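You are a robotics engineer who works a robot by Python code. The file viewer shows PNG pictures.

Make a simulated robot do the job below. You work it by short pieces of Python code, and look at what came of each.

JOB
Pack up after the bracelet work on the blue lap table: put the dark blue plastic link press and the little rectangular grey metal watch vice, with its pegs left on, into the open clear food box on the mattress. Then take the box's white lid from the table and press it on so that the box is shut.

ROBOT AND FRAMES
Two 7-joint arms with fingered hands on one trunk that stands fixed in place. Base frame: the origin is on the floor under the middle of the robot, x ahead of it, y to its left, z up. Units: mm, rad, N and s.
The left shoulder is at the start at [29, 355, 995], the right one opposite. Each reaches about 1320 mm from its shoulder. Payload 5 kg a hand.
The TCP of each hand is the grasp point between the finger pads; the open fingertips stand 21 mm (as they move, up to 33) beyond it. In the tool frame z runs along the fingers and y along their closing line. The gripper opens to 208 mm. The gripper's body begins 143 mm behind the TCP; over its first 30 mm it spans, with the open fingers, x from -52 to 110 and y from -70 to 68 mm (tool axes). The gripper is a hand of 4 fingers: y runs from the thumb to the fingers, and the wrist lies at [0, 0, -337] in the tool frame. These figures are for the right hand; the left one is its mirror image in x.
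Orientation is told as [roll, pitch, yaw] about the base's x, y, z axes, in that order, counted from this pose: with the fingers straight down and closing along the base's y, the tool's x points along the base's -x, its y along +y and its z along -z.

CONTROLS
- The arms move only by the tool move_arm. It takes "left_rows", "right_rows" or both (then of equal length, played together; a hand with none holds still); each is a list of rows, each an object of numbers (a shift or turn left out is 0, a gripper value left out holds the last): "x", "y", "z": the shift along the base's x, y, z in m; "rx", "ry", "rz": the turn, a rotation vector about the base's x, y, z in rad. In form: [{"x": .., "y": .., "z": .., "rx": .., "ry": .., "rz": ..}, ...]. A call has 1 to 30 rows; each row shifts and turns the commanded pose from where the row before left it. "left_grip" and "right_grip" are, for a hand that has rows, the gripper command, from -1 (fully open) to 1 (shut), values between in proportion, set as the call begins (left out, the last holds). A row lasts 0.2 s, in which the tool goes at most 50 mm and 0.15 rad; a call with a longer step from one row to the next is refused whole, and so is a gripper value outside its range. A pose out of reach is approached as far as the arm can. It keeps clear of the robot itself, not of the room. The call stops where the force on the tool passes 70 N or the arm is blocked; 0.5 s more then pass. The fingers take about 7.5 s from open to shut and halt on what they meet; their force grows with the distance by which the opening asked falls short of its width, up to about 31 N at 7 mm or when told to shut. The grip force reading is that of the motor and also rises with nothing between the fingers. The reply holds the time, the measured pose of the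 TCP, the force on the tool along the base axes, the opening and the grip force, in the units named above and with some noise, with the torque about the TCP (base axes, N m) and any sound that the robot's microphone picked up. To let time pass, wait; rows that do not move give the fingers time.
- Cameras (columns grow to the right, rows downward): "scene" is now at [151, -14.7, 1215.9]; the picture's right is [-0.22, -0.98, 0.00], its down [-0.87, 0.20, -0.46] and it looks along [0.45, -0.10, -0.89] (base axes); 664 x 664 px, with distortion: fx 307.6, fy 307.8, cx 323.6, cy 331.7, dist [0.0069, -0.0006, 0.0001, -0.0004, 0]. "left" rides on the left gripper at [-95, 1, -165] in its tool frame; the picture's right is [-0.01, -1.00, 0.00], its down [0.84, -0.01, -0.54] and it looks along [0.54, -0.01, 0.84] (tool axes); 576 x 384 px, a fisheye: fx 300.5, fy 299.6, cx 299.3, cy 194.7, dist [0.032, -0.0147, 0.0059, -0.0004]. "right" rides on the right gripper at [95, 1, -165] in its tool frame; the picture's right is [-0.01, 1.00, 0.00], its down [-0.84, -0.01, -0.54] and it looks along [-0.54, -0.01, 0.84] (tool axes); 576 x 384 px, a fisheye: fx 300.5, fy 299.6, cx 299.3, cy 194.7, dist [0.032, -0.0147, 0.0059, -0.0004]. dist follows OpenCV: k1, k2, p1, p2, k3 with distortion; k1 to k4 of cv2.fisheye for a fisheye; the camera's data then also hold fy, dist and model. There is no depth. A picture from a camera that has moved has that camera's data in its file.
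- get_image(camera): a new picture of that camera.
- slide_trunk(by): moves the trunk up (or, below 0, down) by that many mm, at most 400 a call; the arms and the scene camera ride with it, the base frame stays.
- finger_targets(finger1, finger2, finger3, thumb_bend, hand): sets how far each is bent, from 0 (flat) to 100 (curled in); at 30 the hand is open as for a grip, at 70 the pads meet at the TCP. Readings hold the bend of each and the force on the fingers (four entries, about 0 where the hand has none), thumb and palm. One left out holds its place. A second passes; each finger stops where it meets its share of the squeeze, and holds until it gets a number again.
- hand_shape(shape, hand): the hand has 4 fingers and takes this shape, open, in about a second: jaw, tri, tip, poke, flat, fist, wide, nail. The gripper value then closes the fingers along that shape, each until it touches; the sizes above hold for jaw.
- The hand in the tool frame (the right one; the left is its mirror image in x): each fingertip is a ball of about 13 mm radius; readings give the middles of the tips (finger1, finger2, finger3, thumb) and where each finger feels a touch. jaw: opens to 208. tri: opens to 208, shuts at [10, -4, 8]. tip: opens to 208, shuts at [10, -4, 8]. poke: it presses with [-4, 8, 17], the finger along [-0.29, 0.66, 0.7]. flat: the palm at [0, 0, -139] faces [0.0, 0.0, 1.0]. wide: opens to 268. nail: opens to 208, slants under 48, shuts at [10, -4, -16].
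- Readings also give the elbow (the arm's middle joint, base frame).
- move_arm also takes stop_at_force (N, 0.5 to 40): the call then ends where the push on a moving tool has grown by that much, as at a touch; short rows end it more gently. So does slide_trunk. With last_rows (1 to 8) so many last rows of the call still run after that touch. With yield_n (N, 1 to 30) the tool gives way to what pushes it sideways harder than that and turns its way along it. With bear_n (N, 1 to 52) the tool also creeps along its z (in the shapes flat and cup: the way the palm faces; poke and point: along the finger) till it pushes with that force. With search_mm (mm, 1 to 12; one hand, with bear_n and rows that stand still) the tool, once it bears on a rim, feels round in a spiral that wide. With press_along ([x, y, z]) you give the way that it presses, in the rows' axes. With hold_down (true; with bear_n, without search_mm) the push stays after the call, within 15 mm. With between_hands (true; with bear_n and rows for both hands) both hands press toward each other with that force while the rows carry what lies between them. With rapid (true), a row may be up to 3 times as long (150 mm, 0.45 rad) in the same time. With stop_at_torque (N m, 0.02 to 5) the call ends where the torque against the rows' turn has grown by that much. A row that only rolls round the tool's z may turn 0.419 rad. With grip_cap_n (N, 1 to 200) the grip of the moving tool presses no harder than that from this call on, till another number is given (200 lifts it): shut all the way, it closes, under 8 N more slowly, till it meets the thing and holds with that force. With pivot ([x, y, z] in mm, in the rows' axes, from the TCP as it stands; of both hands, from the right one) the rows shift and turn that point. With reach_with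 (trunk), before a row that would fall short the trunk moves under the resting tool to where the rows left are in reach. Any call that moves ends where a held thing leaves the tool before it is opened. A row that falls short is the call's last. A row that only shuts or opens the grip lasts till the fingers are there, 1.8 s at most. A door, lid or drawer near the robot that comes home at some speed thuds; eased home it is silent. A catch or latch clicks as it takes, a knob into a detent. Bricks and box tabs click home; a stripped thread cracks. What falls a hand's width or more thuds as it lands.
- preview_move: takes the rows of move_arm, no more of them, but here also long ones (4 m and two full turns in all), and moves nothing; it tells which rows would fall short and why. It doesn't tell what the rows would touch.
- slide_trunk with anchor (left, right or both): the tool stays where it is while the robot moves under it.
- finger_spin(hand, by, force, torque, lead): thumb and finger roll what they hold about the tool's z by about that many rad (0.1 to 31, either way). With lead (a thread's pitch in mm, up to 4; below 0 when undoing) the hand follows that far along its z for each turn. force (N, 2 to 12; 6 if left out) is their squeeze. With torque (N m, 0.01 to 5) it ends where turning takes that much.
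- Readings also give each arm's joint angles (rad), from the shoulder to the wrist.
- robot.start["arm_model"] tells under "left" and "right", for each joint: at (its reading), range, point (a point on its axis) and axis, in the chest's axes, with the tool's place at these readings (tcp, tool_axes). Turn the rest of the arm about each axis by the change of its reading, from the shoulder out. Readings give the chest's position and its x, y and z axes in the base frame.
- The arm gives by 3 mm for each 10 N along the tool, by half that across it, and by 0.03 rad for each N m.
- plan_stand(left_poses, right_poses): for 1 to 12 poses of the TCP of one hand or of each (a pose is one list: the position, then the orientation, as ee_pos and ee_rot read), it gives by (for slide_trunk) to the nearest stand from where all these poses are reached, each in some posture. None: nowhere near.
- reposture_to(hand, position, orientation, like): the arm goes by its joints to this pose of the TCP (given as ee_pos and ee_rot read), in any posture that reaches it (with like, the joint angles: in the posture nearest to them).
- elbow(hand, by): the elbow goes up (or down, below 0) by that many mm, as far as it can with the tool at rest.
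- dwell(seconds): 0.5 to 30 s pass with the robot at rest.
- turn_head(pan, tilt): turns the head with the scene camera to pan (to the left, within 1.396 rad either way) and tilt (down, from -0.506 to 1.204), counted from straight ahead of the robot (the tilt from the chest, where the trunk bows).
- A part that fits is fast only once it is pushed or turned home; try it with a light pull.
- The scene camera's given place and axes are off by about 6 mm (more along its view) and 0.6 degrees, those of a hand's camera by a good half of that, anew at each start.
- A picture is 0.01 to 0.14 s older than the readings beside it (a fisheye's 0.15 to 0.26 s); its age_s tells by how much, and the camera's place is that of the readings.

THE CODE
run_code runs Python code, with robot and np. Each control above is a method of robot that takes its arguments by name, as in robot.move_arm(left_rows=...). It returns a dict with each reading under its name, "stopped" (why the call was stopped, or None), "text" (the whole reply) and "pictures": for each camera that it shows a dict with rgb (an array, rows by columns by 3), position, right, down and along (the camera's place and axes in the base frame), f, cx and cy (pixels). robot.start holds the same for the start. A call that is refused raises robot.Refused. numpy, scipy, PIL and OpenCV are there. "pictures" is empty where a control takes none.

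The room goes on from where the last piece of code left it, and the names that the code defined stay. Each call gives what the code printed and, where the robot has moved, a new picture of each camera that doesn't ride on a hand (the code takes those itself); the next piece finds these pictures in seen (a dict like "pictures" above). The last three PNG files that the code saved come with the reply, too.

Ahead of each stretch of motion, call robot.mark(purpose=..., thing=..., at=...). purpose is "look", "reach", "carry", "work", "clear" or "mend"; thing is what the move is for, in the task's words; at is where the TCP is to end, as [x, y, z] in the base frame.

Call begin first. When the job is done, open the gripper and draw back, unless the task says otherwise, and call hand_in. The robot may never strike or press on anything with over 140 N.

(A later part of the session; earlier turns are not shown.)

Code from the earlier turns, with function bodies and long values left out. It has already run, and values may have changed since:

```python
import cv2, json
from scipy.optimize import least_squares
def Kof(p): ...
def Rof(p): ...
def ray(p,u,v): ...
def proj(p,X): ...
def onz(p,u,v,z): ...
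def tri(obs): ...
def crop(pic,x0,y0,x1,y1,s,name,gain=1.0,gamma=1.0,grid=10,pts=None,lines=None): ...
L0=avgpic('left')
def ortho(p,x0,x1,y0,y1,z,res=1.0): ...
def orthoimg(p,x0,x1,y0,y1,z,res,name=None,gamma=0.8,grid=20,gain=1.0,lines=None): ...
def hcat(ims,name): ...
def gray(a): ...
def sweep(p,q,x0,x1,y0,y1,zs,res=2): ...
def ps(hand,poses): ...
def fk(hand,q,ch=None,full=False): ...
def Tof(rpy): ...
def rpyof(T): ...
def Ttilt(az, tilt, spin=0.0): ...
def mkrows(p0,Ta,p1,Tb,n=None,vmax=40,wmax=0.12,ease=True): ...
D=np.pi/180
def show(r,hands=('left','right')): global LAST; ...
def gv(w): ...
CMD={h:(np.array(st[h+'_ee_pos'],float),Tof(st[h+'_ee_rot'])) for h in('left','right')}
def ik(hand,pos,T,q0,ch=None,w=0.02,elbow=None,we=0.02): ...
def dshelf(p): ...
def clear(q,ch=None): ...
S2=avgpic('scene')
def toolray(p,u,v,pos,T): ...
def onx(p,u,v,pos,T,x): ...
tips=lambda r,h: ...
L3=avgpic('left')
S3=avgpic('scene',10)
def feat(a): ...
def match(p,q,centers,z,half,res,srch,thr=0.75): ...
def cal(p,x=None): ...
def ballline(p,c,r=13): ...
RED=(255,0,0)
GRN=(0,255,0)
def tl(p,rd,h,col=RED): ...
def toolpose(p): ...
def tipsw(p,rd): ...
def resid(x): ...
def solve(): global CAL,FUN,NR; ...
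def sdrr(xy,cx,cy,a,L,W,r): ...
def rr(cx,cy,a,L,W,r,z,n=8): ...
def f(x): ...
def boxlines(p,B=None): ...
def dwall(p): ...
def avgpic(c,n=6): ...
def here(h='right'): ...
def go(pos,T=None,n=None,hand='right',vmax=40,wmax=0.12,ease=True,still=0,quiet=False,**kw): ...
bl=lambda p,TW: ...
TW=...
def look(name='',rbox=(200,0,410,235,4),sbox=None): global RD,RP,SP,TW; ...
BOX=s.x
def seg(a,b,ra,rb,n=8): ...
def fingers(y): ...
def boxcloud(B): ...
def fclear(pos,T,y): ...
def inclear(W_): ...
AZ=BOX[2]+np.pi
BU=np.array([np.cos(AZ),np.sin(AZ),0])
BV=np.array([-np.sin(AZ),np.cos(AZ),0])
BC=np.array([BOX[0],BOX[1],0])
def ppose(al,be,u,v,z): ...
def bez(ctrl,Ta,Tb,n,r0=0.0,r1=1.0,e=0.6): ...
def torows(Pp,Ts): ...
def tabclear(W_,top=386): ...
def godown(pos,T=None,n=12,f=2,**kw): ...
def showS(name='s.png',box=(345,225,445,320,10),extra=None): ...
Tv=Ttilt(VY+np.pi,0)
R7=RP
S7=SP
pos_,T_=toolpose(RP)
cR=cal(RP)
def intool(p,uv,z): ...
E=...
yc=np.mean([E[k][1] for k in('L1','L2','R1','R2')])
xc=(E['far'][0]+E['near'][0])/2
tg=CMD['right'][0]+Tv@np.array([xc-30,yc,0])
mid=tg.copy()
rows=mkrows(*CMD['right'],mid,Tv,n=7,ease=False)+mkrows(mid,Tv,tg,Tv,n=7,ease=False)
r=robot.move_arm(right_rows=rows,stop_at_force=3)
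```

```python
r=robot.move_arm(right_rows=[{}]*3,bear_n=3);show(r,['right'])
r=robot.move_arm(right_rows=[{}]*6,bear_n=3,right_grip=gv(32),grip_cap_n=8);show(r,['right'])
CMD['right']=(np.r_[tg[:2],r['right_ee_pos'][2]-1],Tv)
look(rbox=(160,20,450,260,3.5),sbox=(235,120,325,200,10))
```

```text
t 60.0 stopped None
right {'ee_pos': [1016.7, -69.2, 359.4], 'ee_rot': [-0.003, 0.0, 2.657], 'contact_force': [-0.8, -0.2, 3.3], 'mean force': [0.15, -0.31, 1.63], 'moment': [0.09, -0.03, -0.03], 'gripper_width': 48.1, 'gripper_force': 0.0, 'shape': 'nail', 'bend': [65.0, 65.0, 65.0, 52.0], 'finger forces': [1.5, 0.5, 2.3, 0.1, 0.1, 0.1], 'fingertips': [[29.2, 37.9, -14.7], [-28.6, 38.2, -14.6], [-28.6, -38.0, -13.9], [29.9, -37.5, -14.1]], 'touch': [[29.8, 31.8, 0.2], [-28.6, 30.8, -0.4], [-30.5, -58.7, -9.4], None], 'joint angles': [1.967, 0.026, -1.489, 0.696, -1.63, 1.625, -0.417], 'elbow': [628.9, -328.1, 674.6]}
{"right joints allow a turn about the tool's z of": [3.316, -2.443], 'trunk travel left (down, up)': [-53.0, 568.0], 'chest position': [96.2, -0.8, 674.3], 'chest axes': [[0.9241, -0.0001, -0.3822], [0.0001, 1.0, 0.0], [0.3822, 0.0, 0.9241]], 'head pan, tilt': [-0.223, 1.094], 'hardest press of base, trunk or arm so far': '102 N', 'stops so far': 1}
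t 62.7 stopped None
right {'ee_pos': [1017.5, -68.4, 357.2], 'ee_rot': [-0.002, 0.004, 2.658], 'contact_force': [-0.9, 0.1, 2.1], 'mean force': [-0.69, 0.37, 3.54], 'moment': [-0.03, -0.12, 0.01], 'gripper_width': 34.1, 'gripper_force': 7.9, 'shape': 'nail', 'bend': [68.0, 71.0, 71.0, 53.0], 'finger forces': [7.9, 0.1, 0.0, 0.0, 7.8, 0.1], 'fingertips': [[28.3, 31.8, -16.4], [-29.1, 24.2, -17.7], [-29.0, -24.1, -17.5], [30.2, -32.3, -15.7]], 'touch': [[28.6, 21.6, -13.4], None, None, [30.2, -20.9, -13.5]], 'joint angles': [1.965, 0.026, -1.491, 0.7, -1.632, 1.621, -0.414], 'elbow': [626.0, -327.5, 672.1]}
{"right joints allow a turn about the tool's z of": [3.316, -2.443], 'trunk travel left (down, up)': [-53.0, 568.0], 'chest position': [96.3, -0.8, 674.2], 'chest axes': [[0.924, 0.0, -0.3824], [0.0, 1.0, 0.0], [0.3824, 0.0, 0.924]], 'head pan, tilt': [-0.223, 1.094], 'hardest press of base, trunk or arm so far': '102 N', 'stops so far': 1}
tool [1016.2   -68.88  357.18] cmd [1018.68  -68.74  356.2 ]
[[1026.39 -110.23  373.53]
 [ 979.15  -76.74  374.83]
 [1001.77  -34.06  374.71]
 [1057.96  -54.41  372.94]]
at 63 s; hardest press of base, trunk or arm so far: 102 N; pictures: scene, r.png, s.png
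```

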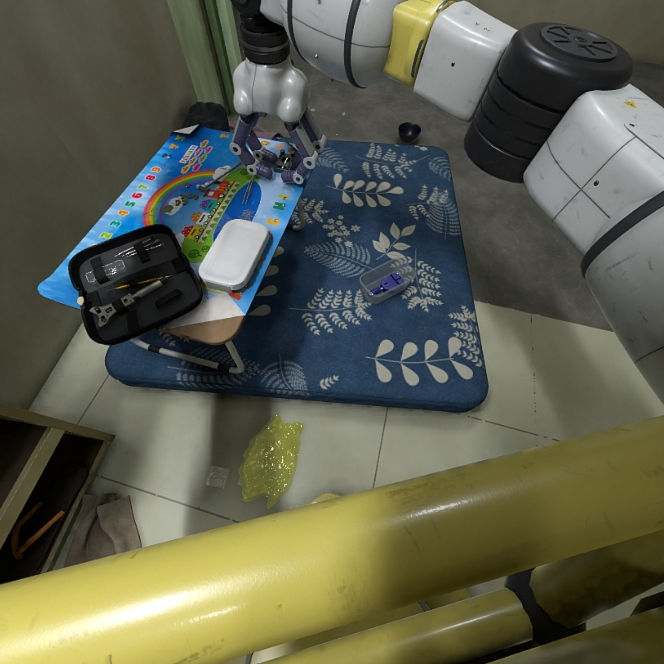

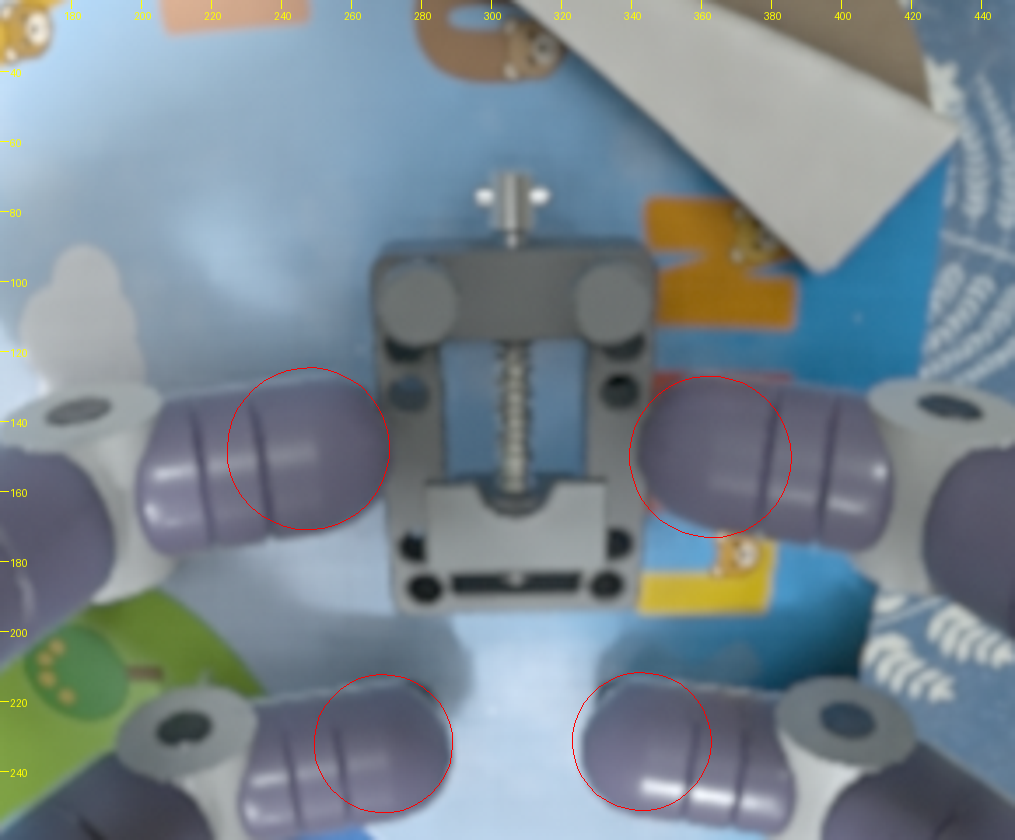

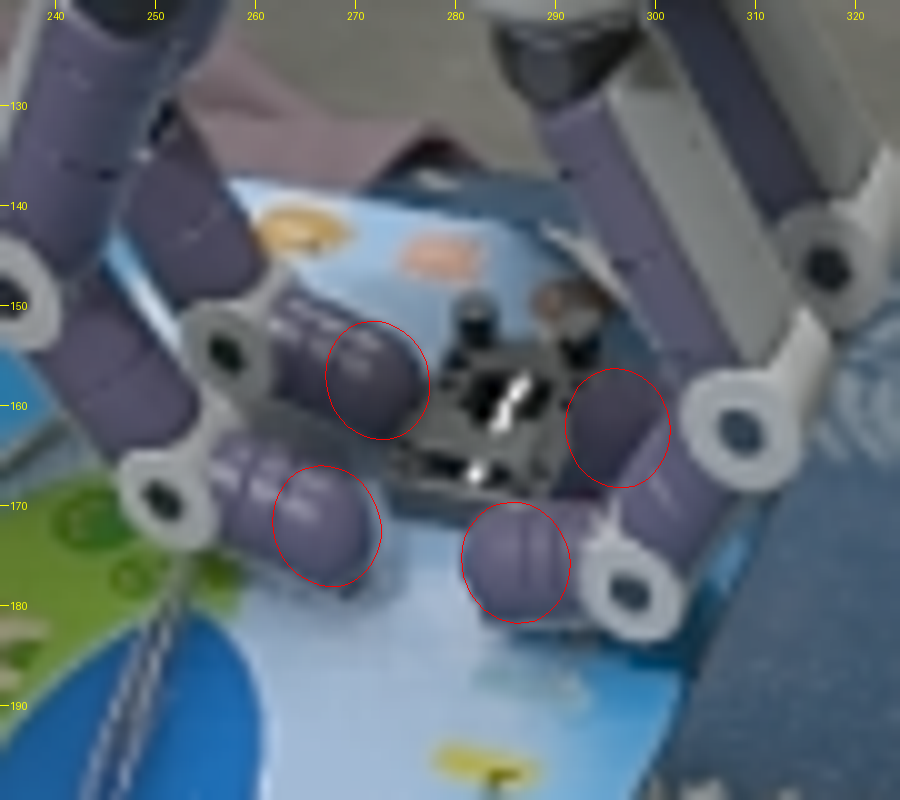

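```python
Rvg=RP
robot.mark(purpose='carry',thing='grey metal watch vice',at=[833,-310,135])
p=CMD['right'][0]
r=robot.move_arm(right_rows=[dict(z=k/1000) for k in(4,6,8,8,8,8)]);show(r,['right'])
CMD['right']=(np.r_[p[:2],r['right_ee_pos'][2]],Tv)
look(rbox=(160,20,450,260,3.5),sbox=(235,100,325,190,10))
```

```text
t 64.4 stopped None
right {'ee_pos': [1017.4, -66.5, 397.3], 'ee_rot': [-0.002, 0.0, 2.656], 'contact_force': [0.0, -1.0, -1.1], 'moment': [0.05, 0.07, 0.0], 'gripper_width': 33.8, 'gripper_force': 8.1, 'shape': 'nail', 'bend': [68.0, 71.0, 71.0, 53.0], 'finger forces': [5.0, 0.0, 0.0, 0.0, 4.9, 0.0], 'fingertips': [[28.5, 31.4, -15.5], [-28.3, 26.3, -17.5], [-29.0, -26.6, -17.5], [30.2, -32.3, -15.7]], 'touch': [[29.7, 20.6, -12.5], None, None, [30.1, -22.6, -12.9]], 'joint angles': [2.005, 0.017, -1.478, 0.681, -1.616, 1.662, -0.424], 'elbow': [625.5, -330.5, 694.2]}
{"right joints allow a turn about the tool's z of": [3.316, -2.443], 'trunk travel left (down, up)': [-53.0, 568.0], 'chest position': [96.4, -0.8, 674.2], 'chest axes': [[0.9239, 0.0, -0.3826], [0.0, 1.0, 0.0], [0.3826, 0.0, 0.9239]], 'head pan, tilt': [-0.223, 1.094], 'hardest press of base, trunk or arm so far': '102 N', 'stops so far': 1}
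tool [1016.72  -67.44  396.74] cmd [1018.68  -68.74  397.3 ]
[[1027.34 -108.55  412.09]
 [ 979.47  -77.57  414.3 ]
 [1003.51  -30.44  414.38]
 [1058.53  -52.99  412.38]]
at 64 s; hardest press of base, trunk or arm so far: 102 N; pictures: scene, r.png, s.png
```

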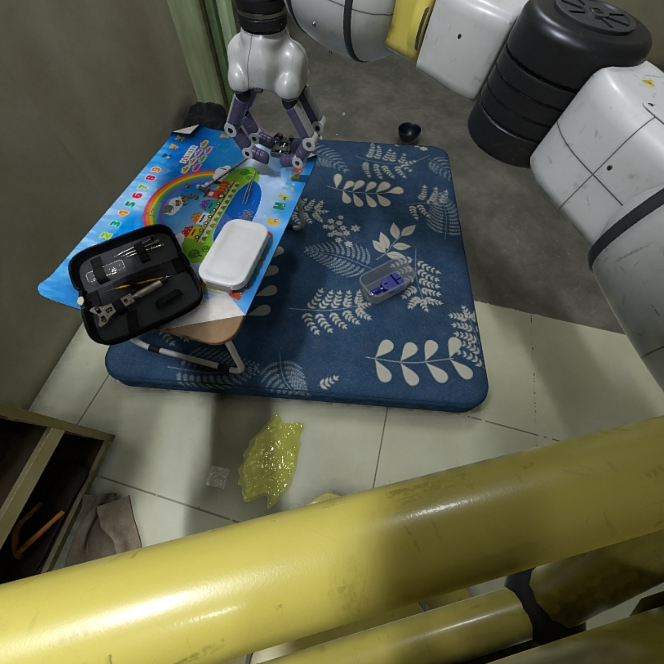

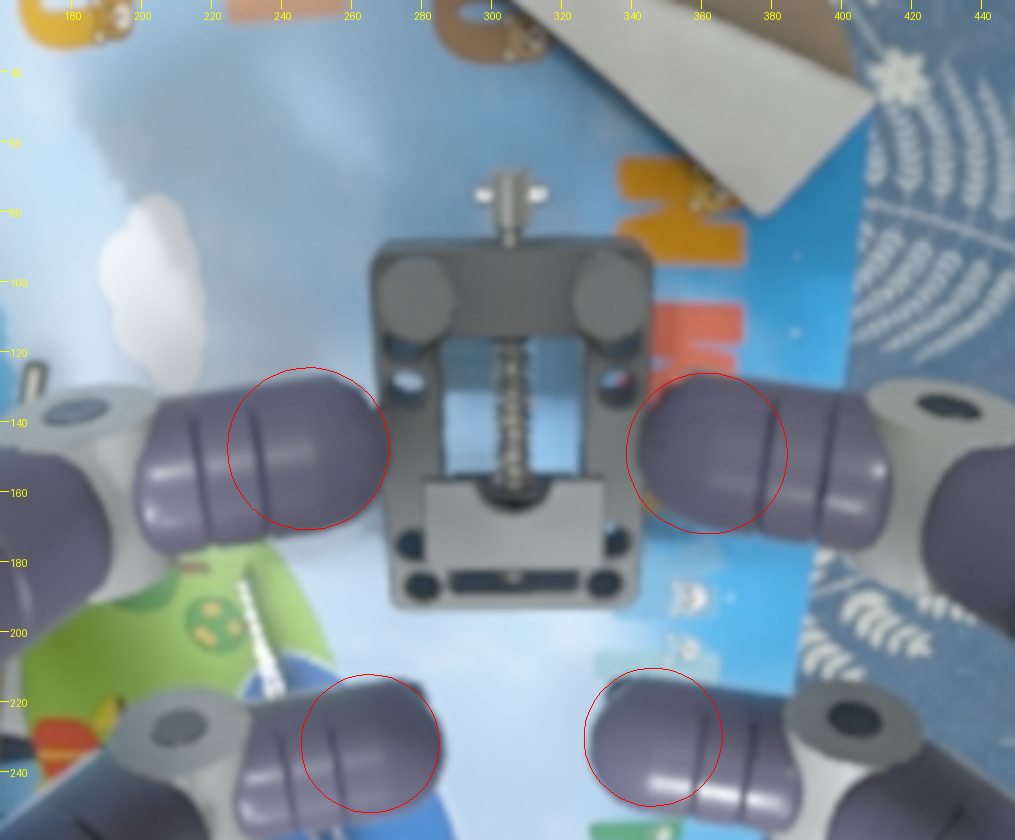

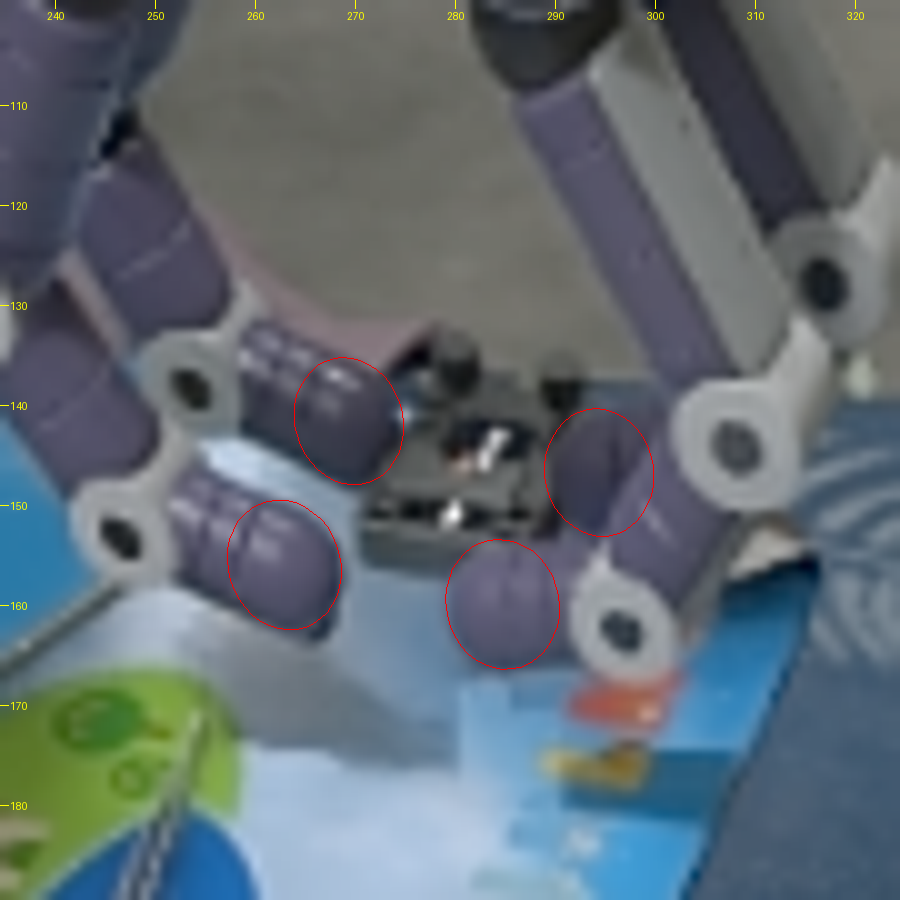

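```python
def uvbox(X): return np.array([(X-BC)@BU,(X-BC)@BV]).round(1)
print('press in box',[uvbox(onz(cal(S7),*uv,z)) for uv,z in[((400.8,276.8),111),((395,279),111),((381.3,287.8),104),((370.5,291.5),106)]])
Tb=Ttilt(AZ,0);VIN=np.array([30.5,-0.5,0])
gb=BC-24*BU+[0,0,146]-Tb@VIN;hov=gb+[0,0,35]
p0=CMD['right'][0]
Pp,Ts=bez([p0,p0+[-70,-120,50],hov+[10,0,210],hov],Tv,Tb,26,0.05,0.85,e=0.8)
body=np.array([[x,y,z] for x in(-42,42,75) for y,z in((0,0),(40,0),(-40,0),(80,-12),(-80,-12),(105,-70),(-105,-70))]+[[115,0,-165]])
cl=[round(tabclear(p+body@T.T,378)) for p,T in zip(Pp,Ts)];print(cl)
rows=torows(Pp,Ts);t=robot.preview_move(right_rows=rows+[dict(z=-0.04)])['text'];print(t)
if t.startswith('every') and min(cl)>15:
    robot.mark(purpose='carry',thing='grey metal watch vice',at=gb.round().tolist())
    r=robot.move_arm(right_rows=rows,grip_cap_n=12);show(r,['right'])
    CMD['right']=(hov,Tb) if r['stopped'] is None else here()
    look(rbox=(100,0,500,330,3));showS()
    crop(RP,100,0,500,330,3,'r.png',gamma=0.7,lines=bl(RP,TW)+boxlines(cal(RP)),grid=20)
```

```text
press in box [array([-57.2,   4.7]), array([-36.9,   2.2]), array([14.2,  3.6]), array([51. , -1.3])]
[19, 21, 24, 27, 30, 33, 35, 36, 36, 37, 42, 41, 50, 65, 84, 90, 99, 110, 121, 130, 137, 142, 145, 147, 148, 148, 148]
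max step 25.3 0.046
every row is in reach
right fingertips at the last pose, as now bent (base frame): [[774.0, -353.0, 156.0], [761.0, -297.0, 158.0], [810.0, -280.0, 159.0], [835.0, -334.0, 157.0]]
t 70.1 stopped None
right {'ee_pos': [795.5, -315.5, 181.0], 'ee_rot': [0.002, -0.001, 1.899], 'contact_force': [-0.7, 0.2, -0.4], 'moment': [0.02, 0.05, 0.0], 'gripper_width': 33.2, 'gripper_force': 6.5, 'shape': 'nail', 'bend': [68.0, 71.0, 71.0, 53.0], 'finger forces': [6.4, 0.0, 0.0, 0.0, 6.4, 0.1], 'fingertips': [[28.9, 30.6, -16.8], [-29.2, 25.3, -17.9], [-29.1, -24.2, -17.2], [29.7, -31.8, -14.9]], 'touch': [[28.8, 21.0, -13.5], None, None, [29.7, -22.5, -13.7]], 'joint angles': [1.726, 0.757, -1.541, 1.716, -1.759, 1.464, 0.635], 'elbow': [500.5, -678.9, 575.0]}
{"right joints allow a turn about the tool's z of": [2.443, -3.665], 'trunk travel left (down, up)': [-53.0, 568.0], 'chest position': [96.5, -0.8, 674.0], 'chest axes': [[0.9238, 0.0, -0.3828], [0.0, 1.0, 0.0], [0.3828, 0.0, 0.9238]], 'head pan, tilt': [-0.223, 1.094], 'hardest press of base, trunk or arm so far': '102 N', 'stops so far': 1}
tool [ 793.64 -316.86  180.14] cmd [ 796.54 -315.4   181.  ]
[[ 774.03 -354.08  196.98]
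 [ 760.35 -297.36  198.15]
 [ 807.24 -281.52  197.31]
 [ 833.36 -334.75  194.9 ]]
at 70 s; hardest press of base, trunk or arm so far: 102 N; pictures: scene, s.png, r.png
```

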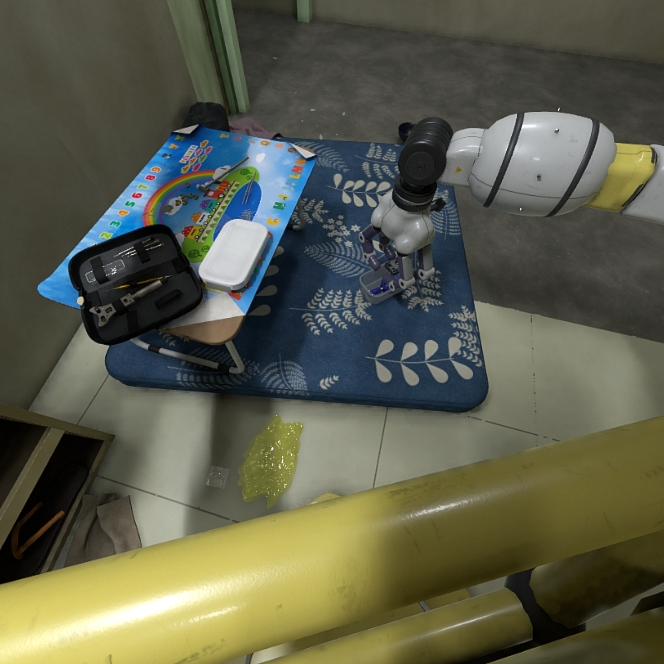

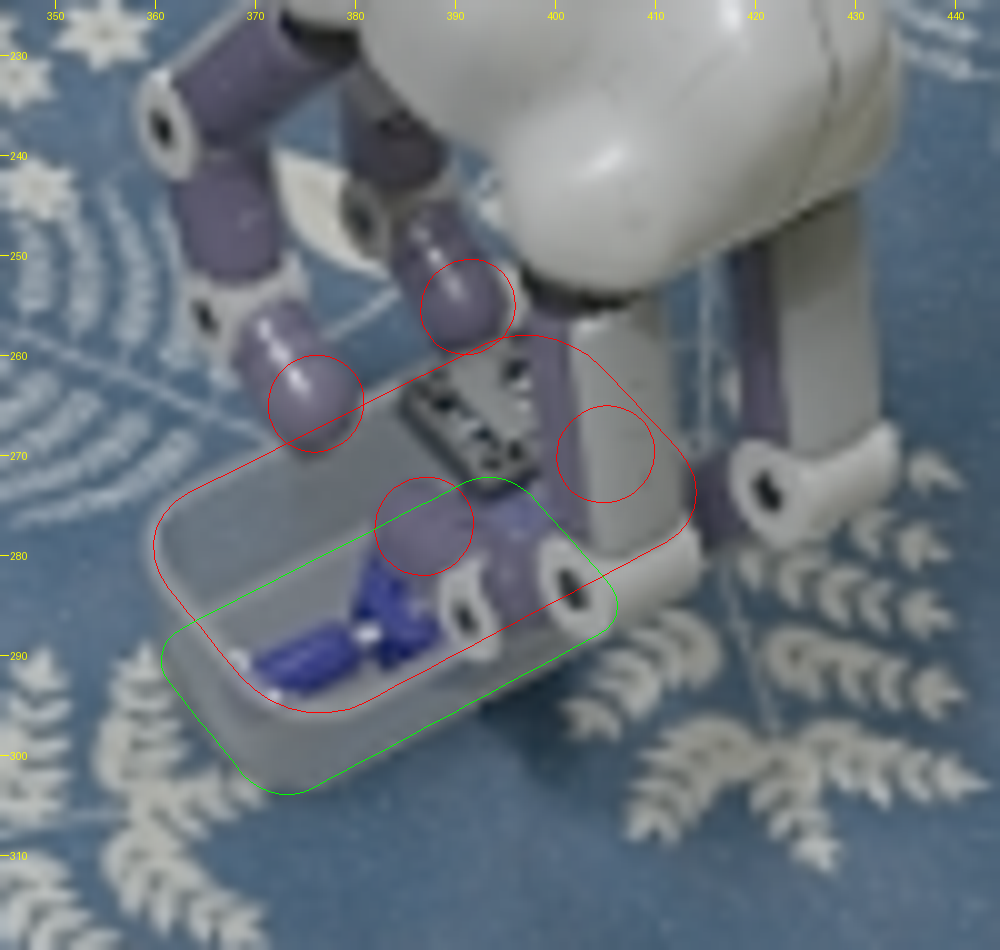

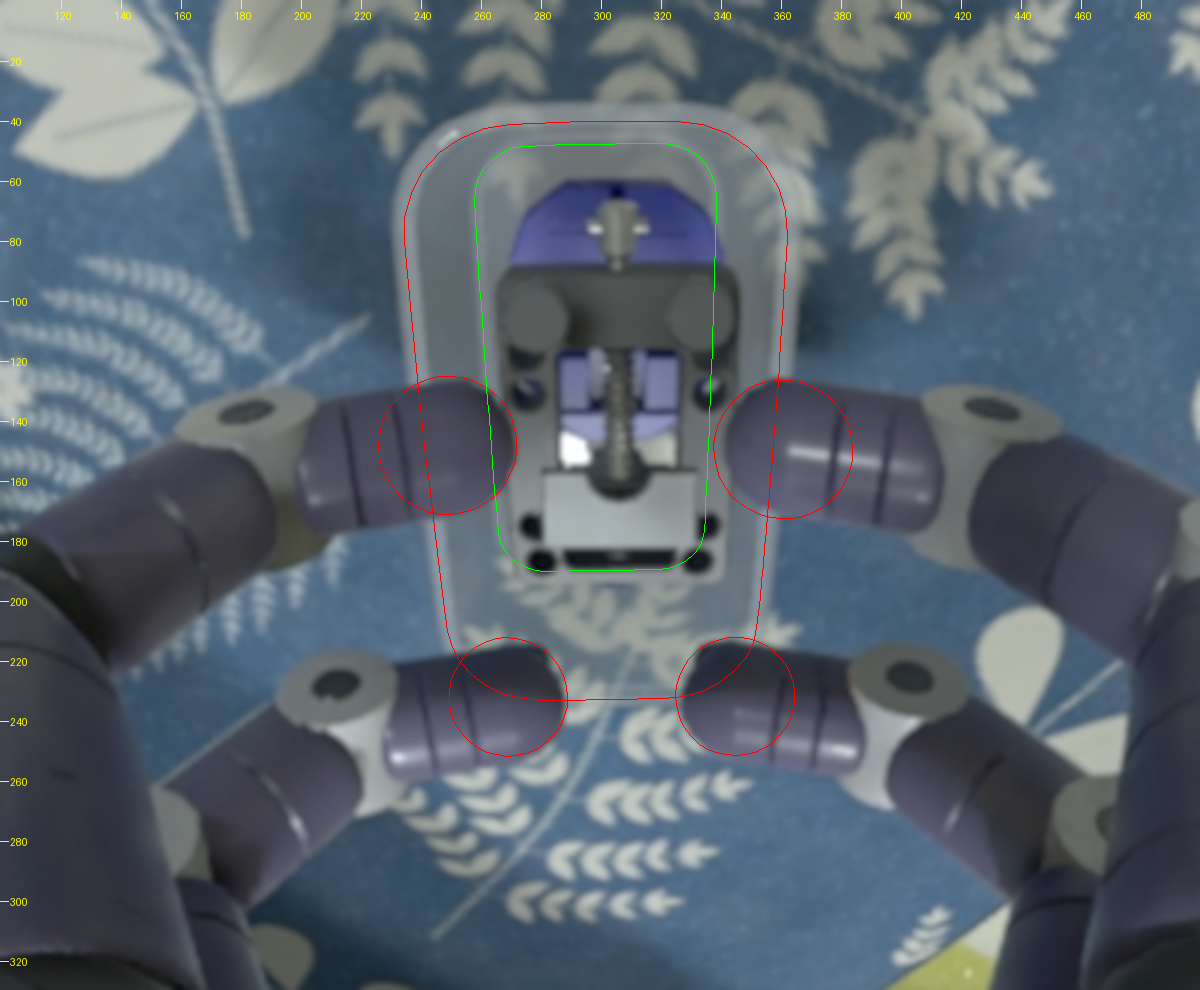

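```python
R8=RP;RD8=RD;C8=CMD['right']
r=godown(gb+[0,0,1],n=8,f=2)
robot.mark(purpose='clear',thing='grey metal watch vice',at=(CMD['right'][0]+[0,0,60]).round().tolist())
r=robot.move_arm(right_rows=[{}],right_grip=gv(49));show(r,['right'])
look(rbox=(100,0,500,330,3));showS()
crop(RP,100,0,500,330,3,'r.png',gamma=0.7,lines=boxlines(cal(RP)),grid=20)
```

```text
t 72.0 stopped None
right {'ee_pos': [794.7, -315.8, 148.3], 'ee_rot': [-0.002, 0.002, 1.898], 'contact_force': [0.0, -0.1, -0.9], 'moment': [0.01, 0.01, -0.01], 'gripper_width': 33.6, 'gripper_force': 6.1, 'shape': 'nail', 'bend': [68.0, 71.0, 71.0, 53.0], 'finger forces': [6.4, 0.1, 0.0, 0.0, 6.0, 0.0], 'fingertips': [[29.2, 32.3, -14.8], [-29.2, 25.3, -17.9], [-29.1, -24.2, -17.2], [29.7, -31.8, -14.9]], 'touch': [[28.5, 21.9, -13.1], None, None, [30.7, -21.9, -12.8]], 'joint angles': [1.688, 0.75, -1.553, 1.7, -1.798, 1.429, 0.635], 'elbow': [498.2, -674.4, 563.0]}
{"right joints allow a turn about the tool's z of": [2.443, -3.665], 'trunk travel left (down, up)': [-53.0, 568.0], 'chest position': [96.5, -0.8, 674.0], 'chest axes': [[0.9238, 0.0, -0.3829], [0.0, 1.0, 0.0], [0.3829, 0.0, 0.9238]], 'head pan, tilt': [-0.223, 1.094], 'hardest press of base, trunk or arm so far': '102 N', 'stops so far': 1}
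t 73.3 stopped None
right {'ee_pos': [793.9, -317.0, 148.8], 'ee_rot': [-0.004, 0.004, 1.898], 'contact_force': [0.8, -0.3, 1.5], 'mean force': [-0.09, -0.2, 0.29], 'moment': [-0.01, 0.04, 0.02], 'gripper_width': 48.7, 'gripper_force': 0.1, 'shape': 'nail', 'bend': [65.0, 66.0, 65.0, 51.0], 'finger forces': [0.5, 0.9, 0.1, 0.0, 0.0, 0.0], 'fingertips': [[28.7, 38.1, -15.1], [-28.8, 35.8, -15.0], [-29.6, -35.5, -14.6], [30.8, -37.4, -13.6]], 'touch': [[24.8, 35.2, -1.9], [-30.1, 35.7, -1.9], None, None], 'joint angles': [1.689, 0.75, -1.553, 1.7, -1.798, 1.429, 0.637], 'elbow': [499.6, -677.1, 559.9]}
{"right joints allow a turn about the tool's z of": [2.443, -3.665], 'trunk travel left (down, up)': [-53.0, 568.0], 'chest position': [96.4, -0.8, 674.0], 'chest axes': [[0.9239, 0.0, -0.3827], [0.0, 1.0, 0.0], [0.3827, 0.0, 0.9239]], 'head pan, tilt': [-0.223, 1.094], 'hardest press of base, trunk or arm so far': '102 N', 'stops so far': 1}
tool [ 793.73 -315.34  148.37] cmd [ 796.54 -315.4   147.  ]
[[ 766.83 -354.75  163.42]
 [ 750.51 -299.56  163.19]
 [ 817.76 -275.87  163.02]
 [ 838.99 -332.45  162.17]]
at 73 s; hardest press of base, trunk or arm so far: 102 N; pictures: scene, s.png, r.png
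```

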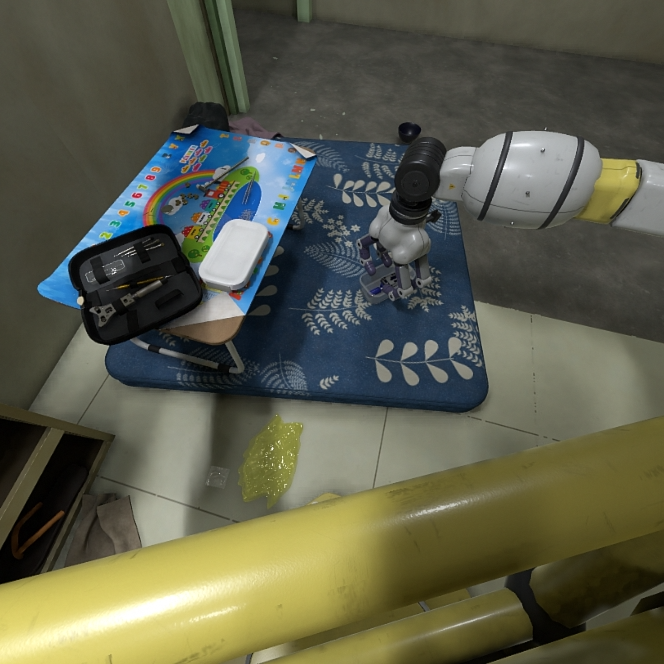

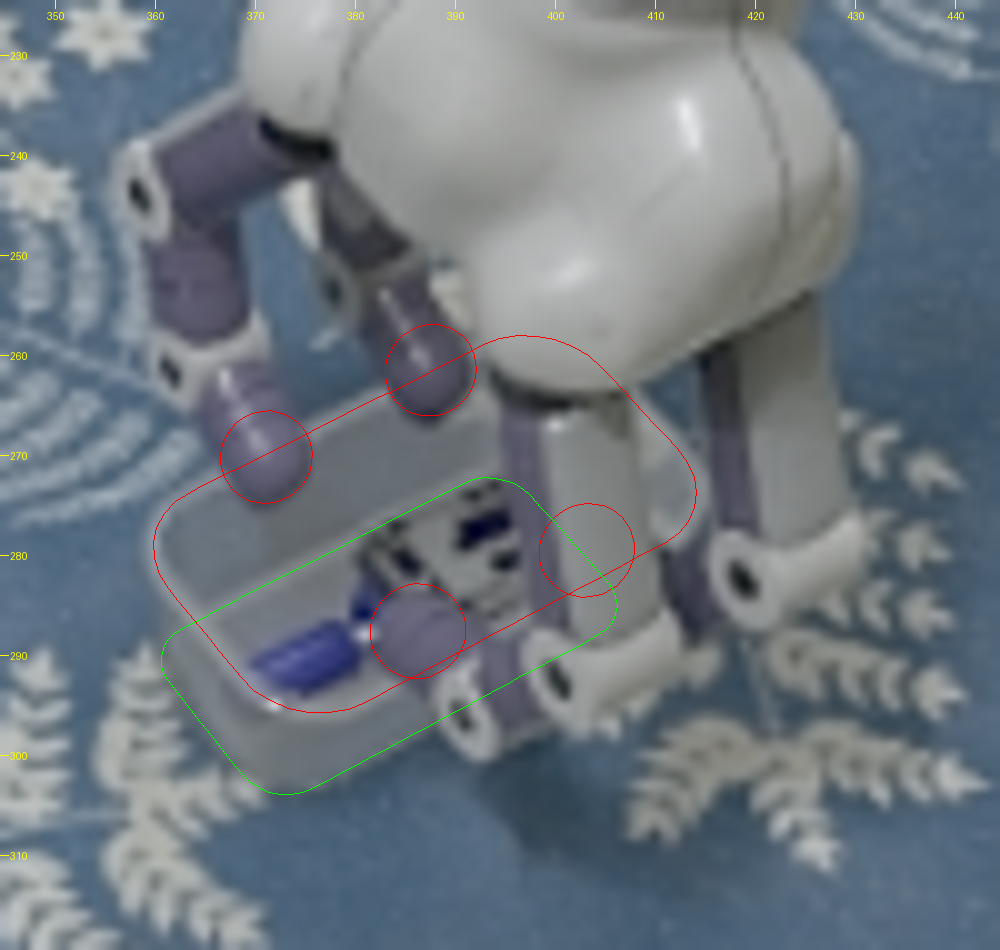

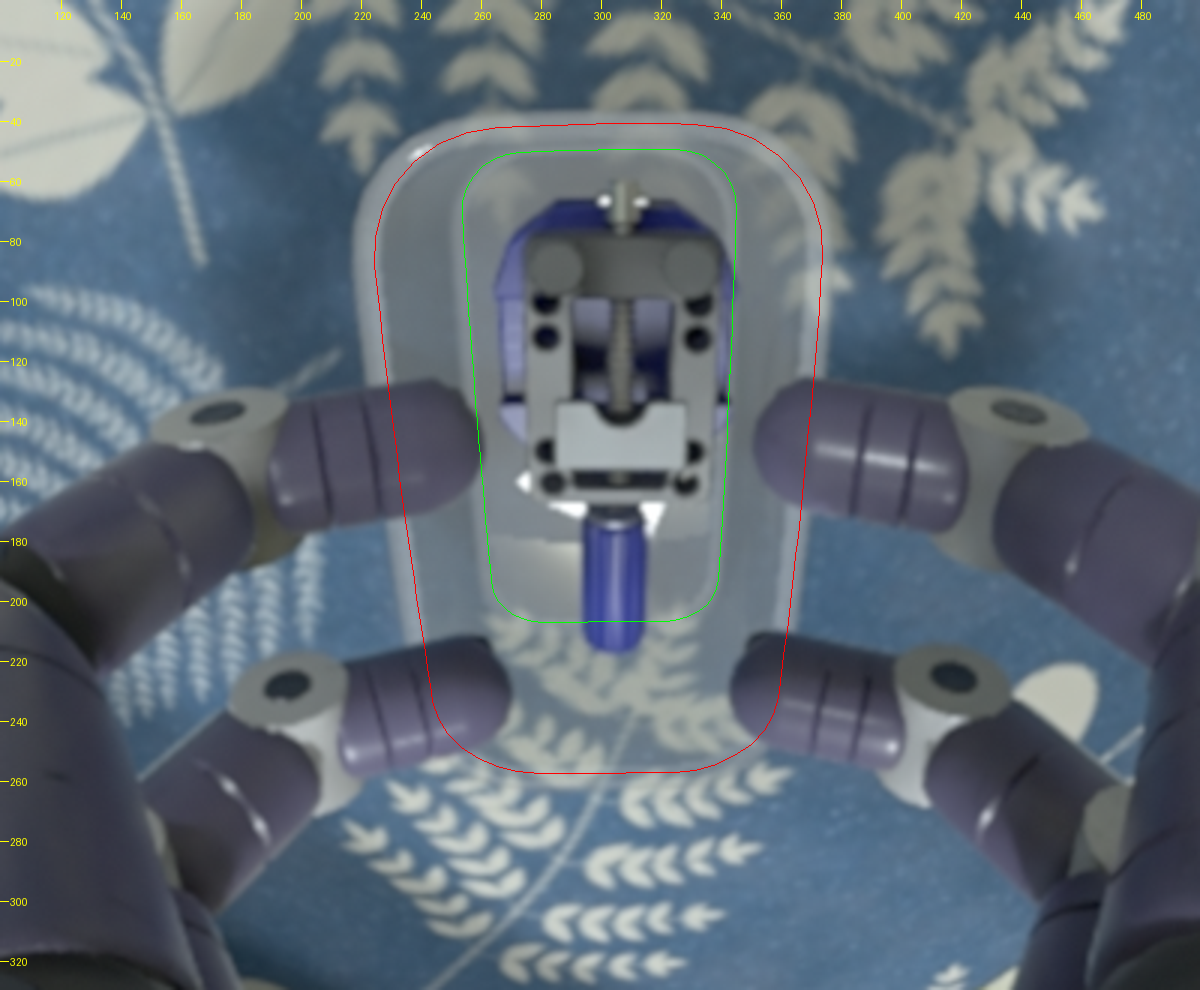

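```python
R9=RP;RD9=RD;C9=CMD['right']
def edgepts(p,par,z,w=4,pol=-1,minval=4,chan=None,okf=None):
    # edge points along normals of a rounded rectangle; pol -1: darker outward
    cx,cy,a,L,W,r=par;Q=rr(cx,cy,a,L,W,r,z,n=12)[:-1]
    eps=0.01;N=np.c_[sdrr(Q+[eps,0,0],*par)-sdrr(Q-[eps,0,0],*par),sdrr(Q+[0,eps,0],*par)-sdrr(Q-[0,eps,0],*par),np.zeros(len(Q))];N/=np.linalg.norm(N,axis=1)[:,None]
    img=np.asarray(p['rgb'],np.float32);g=img.mean(2) if chan is None else chan(img).astype(np.float32)
    s=np.arange(-w,w+.01,0.2);out=[]
    for q,n in zip(Q,N):
        uv=proj(p,q+np.outer(s,n)).astype(np.float32)
        if uv.min()<1 or uv[:,0].max()>g.shape[1]-2 or uv[:,1].max()>g.shape[0]-2: continue
        if okf and not okf(uv[len(s)//2],n): continue
        v=cv2.remap(g,uv[None,:,0],uv[None,:,1],cv2.INTER_CUBIC)[0]
        from scipy.ndimage import gaussian_filter1d
        d=gaussian_filter1d(v,2,order=1)/0.2;d=np.abs(d) if pol==0 else pol*d;i=d.argmax()
        if 1<i<len(s)-2 and d[i]>minval: out.append(uv[i])
    return np.array(out)
def fitrr(p,uv,z,par,fix=None):
    X=np.array([onz(p,*q,z) for q in uv]);par=np.array(par,float)
    k=3 if fix else 6
    s=least_squares(lambda x:sdrr(X,*np.r_[x,par[k:]]),par[:k],loss='cauchy',f_scale=0.4)
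    return np.r_[s.x,par[k:]],np.median(np.abs(s.fun))
nofing=lambda uv,n:not(122<uv[1]<180 or (208<uv[1]<256 and abs(uv[0]-305)>22))
ims=[]
for p,C,rd in((R8,C8,RD8),(R9,C9,RD9)):
    c=cal(p);par=[BOX[0],BOX[1],BOX[2],162,90,26]
    for w in(4,2.5):
        uv=edgepts(c,par,149,w=w,okf=nofing,chan=lambda a:a[...,0]);par,e=fitrr(c,uv,149,par)
    pos_,T_=toolpose(p)
    print(par,par[2]/D,e,len(uv),'in tool',T_.T@(np.r_[par[:2],149]-pos_),'tool yaw',rpyof(T_)/D,'tool',pos_,'read',rd['right_ee_pos'],'cmd',C[0])
    ims.append(crop(p,200,20,400,280,3.5,None,gamma=0.7,pts=uv,lines=[(proj(c,rr(*par,149)),GRN)],grid=20))
hcat(ims,'r.png')
print('peg heights',tri([(cal(R9),285,88.5),(cal(R9),285,88.5)]) if 0 else [(z,round(np.linalg.norm(onz(cal(R9),285,88.5,z)-onz(cal(R9),329.8,87.8,z)),1)) for z in(120,130,140,150)],np.linalg.norm(onz(cal(Rvg),278.7,106,380.3)-onz(cal(Rvg),335.3,106.3,380.3)))
# lid
ims=[];LO=[]
for p in(L0,S3,R7,L3):
    c=cal(p);par=[760,66,-28*D,168,96,27]
    uv=edgepts(c,par,382,w=7,okf=lambda uv,n:uv[1]<366 or p is R7,chan=lambda a:a.min(2),minval=5);LO.append((c,uv))
def fl(x): return np.concatenate([sdrr([onz(c,*q,x[6]) for q in uv],*x[:6]) for c,uv in LO])
s=least_squares(fl,par+[382],loss='cauchy',f_scale=0.7);LID=s.x;print('lid',LID,LID[2]/D,np.median(np.abs(s.fun)))
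for (c,uv),bx in zip(LO,[(275,20,405,180,3.5),(190,210,280,305,5.5),(250,280,355,380,5)]):
    ims.append(crop(c,*bx,None,gamma=1.2,lines=[(proj(c,rr(*LID)),GRN),(proj(c,rr(*LID[:6],LID[6]-15)),RED),(proj(c,rr(*LID[:6],359.5)),(255,255,0))],grid=20))
hcat(ims,'l.png')
```

```text
[ 799.34 -323.42   -1.24  162.22   90.45   26.1 ] -71.16551177937755 0.15532535660279834 57 in tool [ 8.09 -3.38 31.12] tool yaw [  0.17  -0.08 108.78] tool [ 793.64 -316.86  180.14] read [795.5, -315.5, 181.0] cmd [ 796.54 -315.4   181.  ]
[ 800.07 -320.84   -1.24  162.8    91.15   26.27] -71.253521015331 0.13031789364436364 56 in tool [ 7.25 -4.24 -0.6 ] tool yaw [ -0.19   0.14 108.76] tool [ 793.73 -315.34  148.37] read [793.9, -317.0, 148.8] cmd [ 796.54 -315.4   147.  ]
peg heights [(120, np.float64(29.4)), (130, np.float64(27.9)), (140, np.float64(26.4)), (150, np.float64(24.9))] 28.060853473158293
lid [761.02  64.97  -0.49 169.96  97.44  29.22 384.97] -27.97243829201969 0.49369196194949083
at 73 s; hardest press of base, trunk or arm so far: 102 N; pictures: r.png, l.png
```

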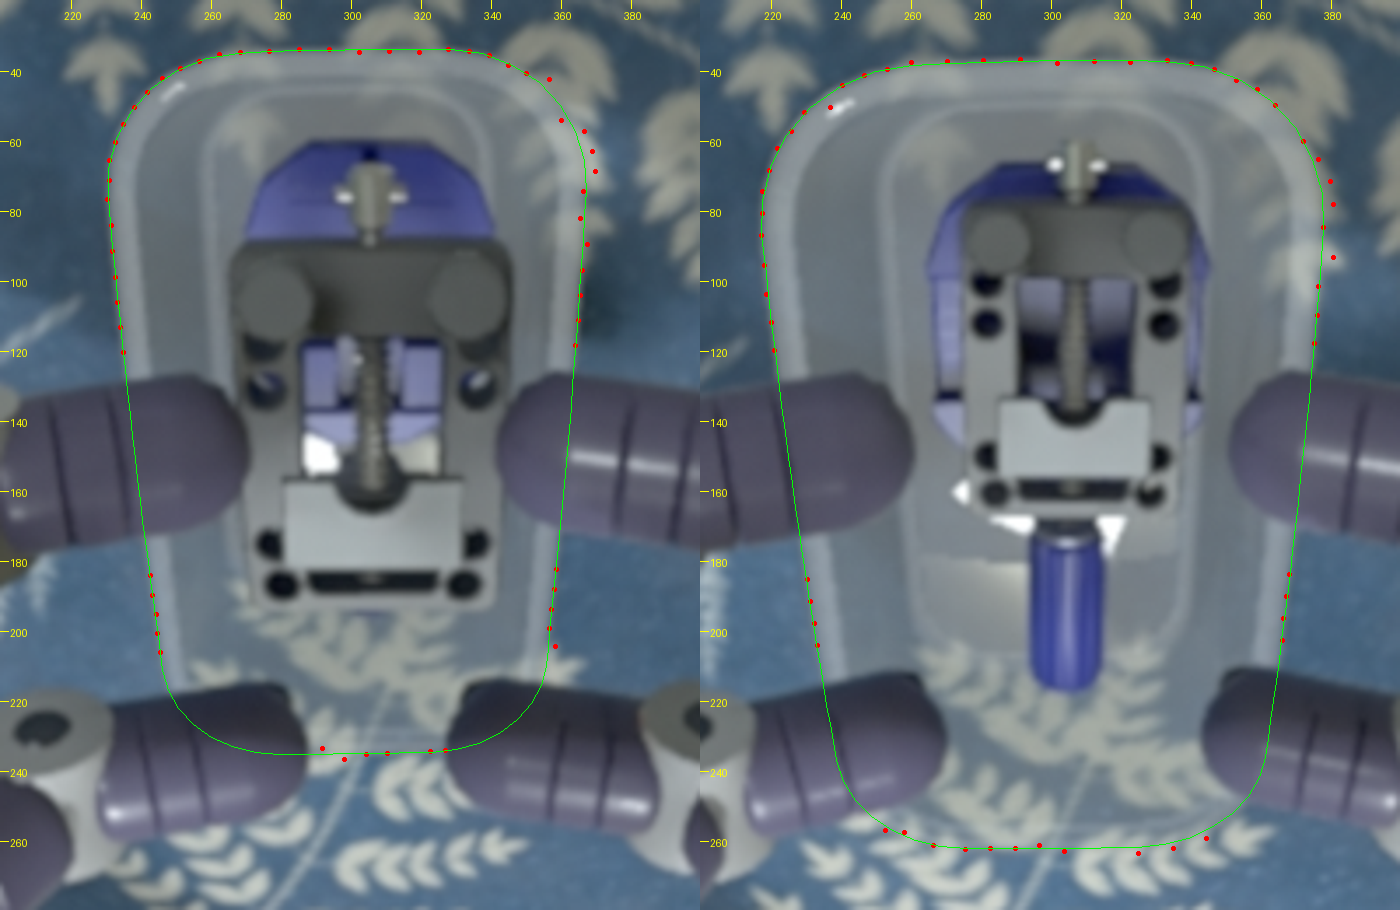

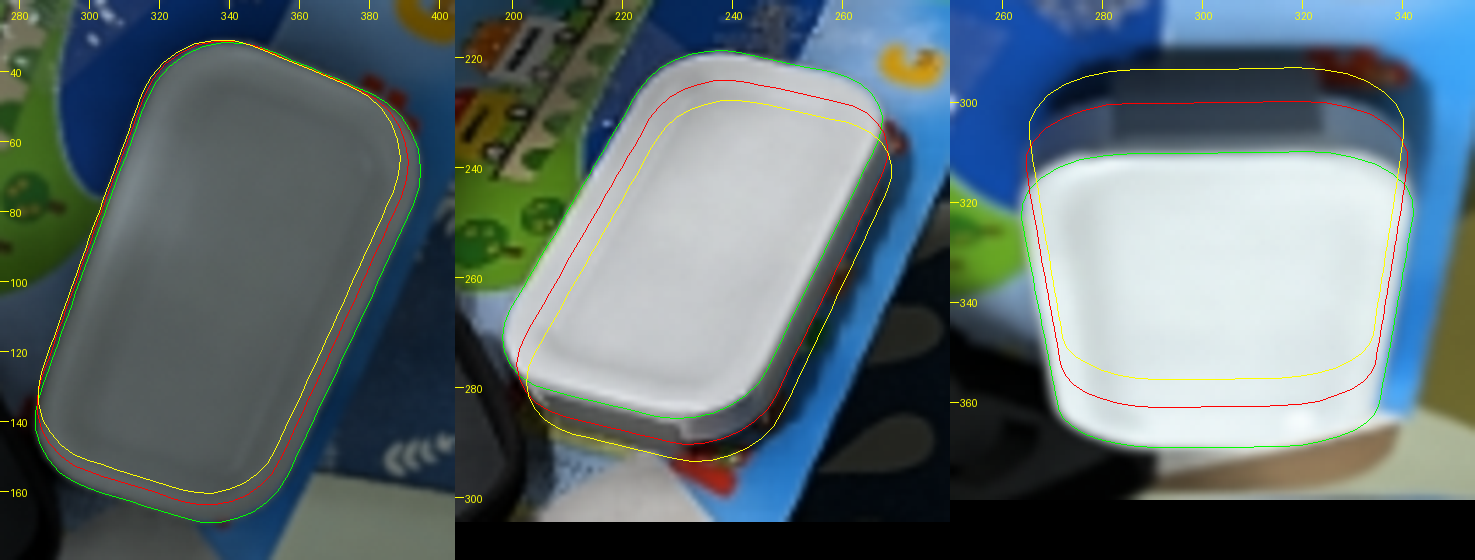

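```python
hcat([crop(R7,255,275,355,330,12,None,gamma=0.55,grid=5)],'r.png')
hcat([crop(S3,193,255,265,305,12,None,gamma=0.6,grid=5),crop(S2,228,285,282,330,12,None,gamma=0.6,grid=5)],'s.png')
hcat([crop(L3,295,278,405,370,10,None,gamma=0.5,grid=5)],'l.png')
```

```text
at 73 s; hardest press of base, trunk or arm so far: 102 N; pictures: r.png, s.png, l.png
```

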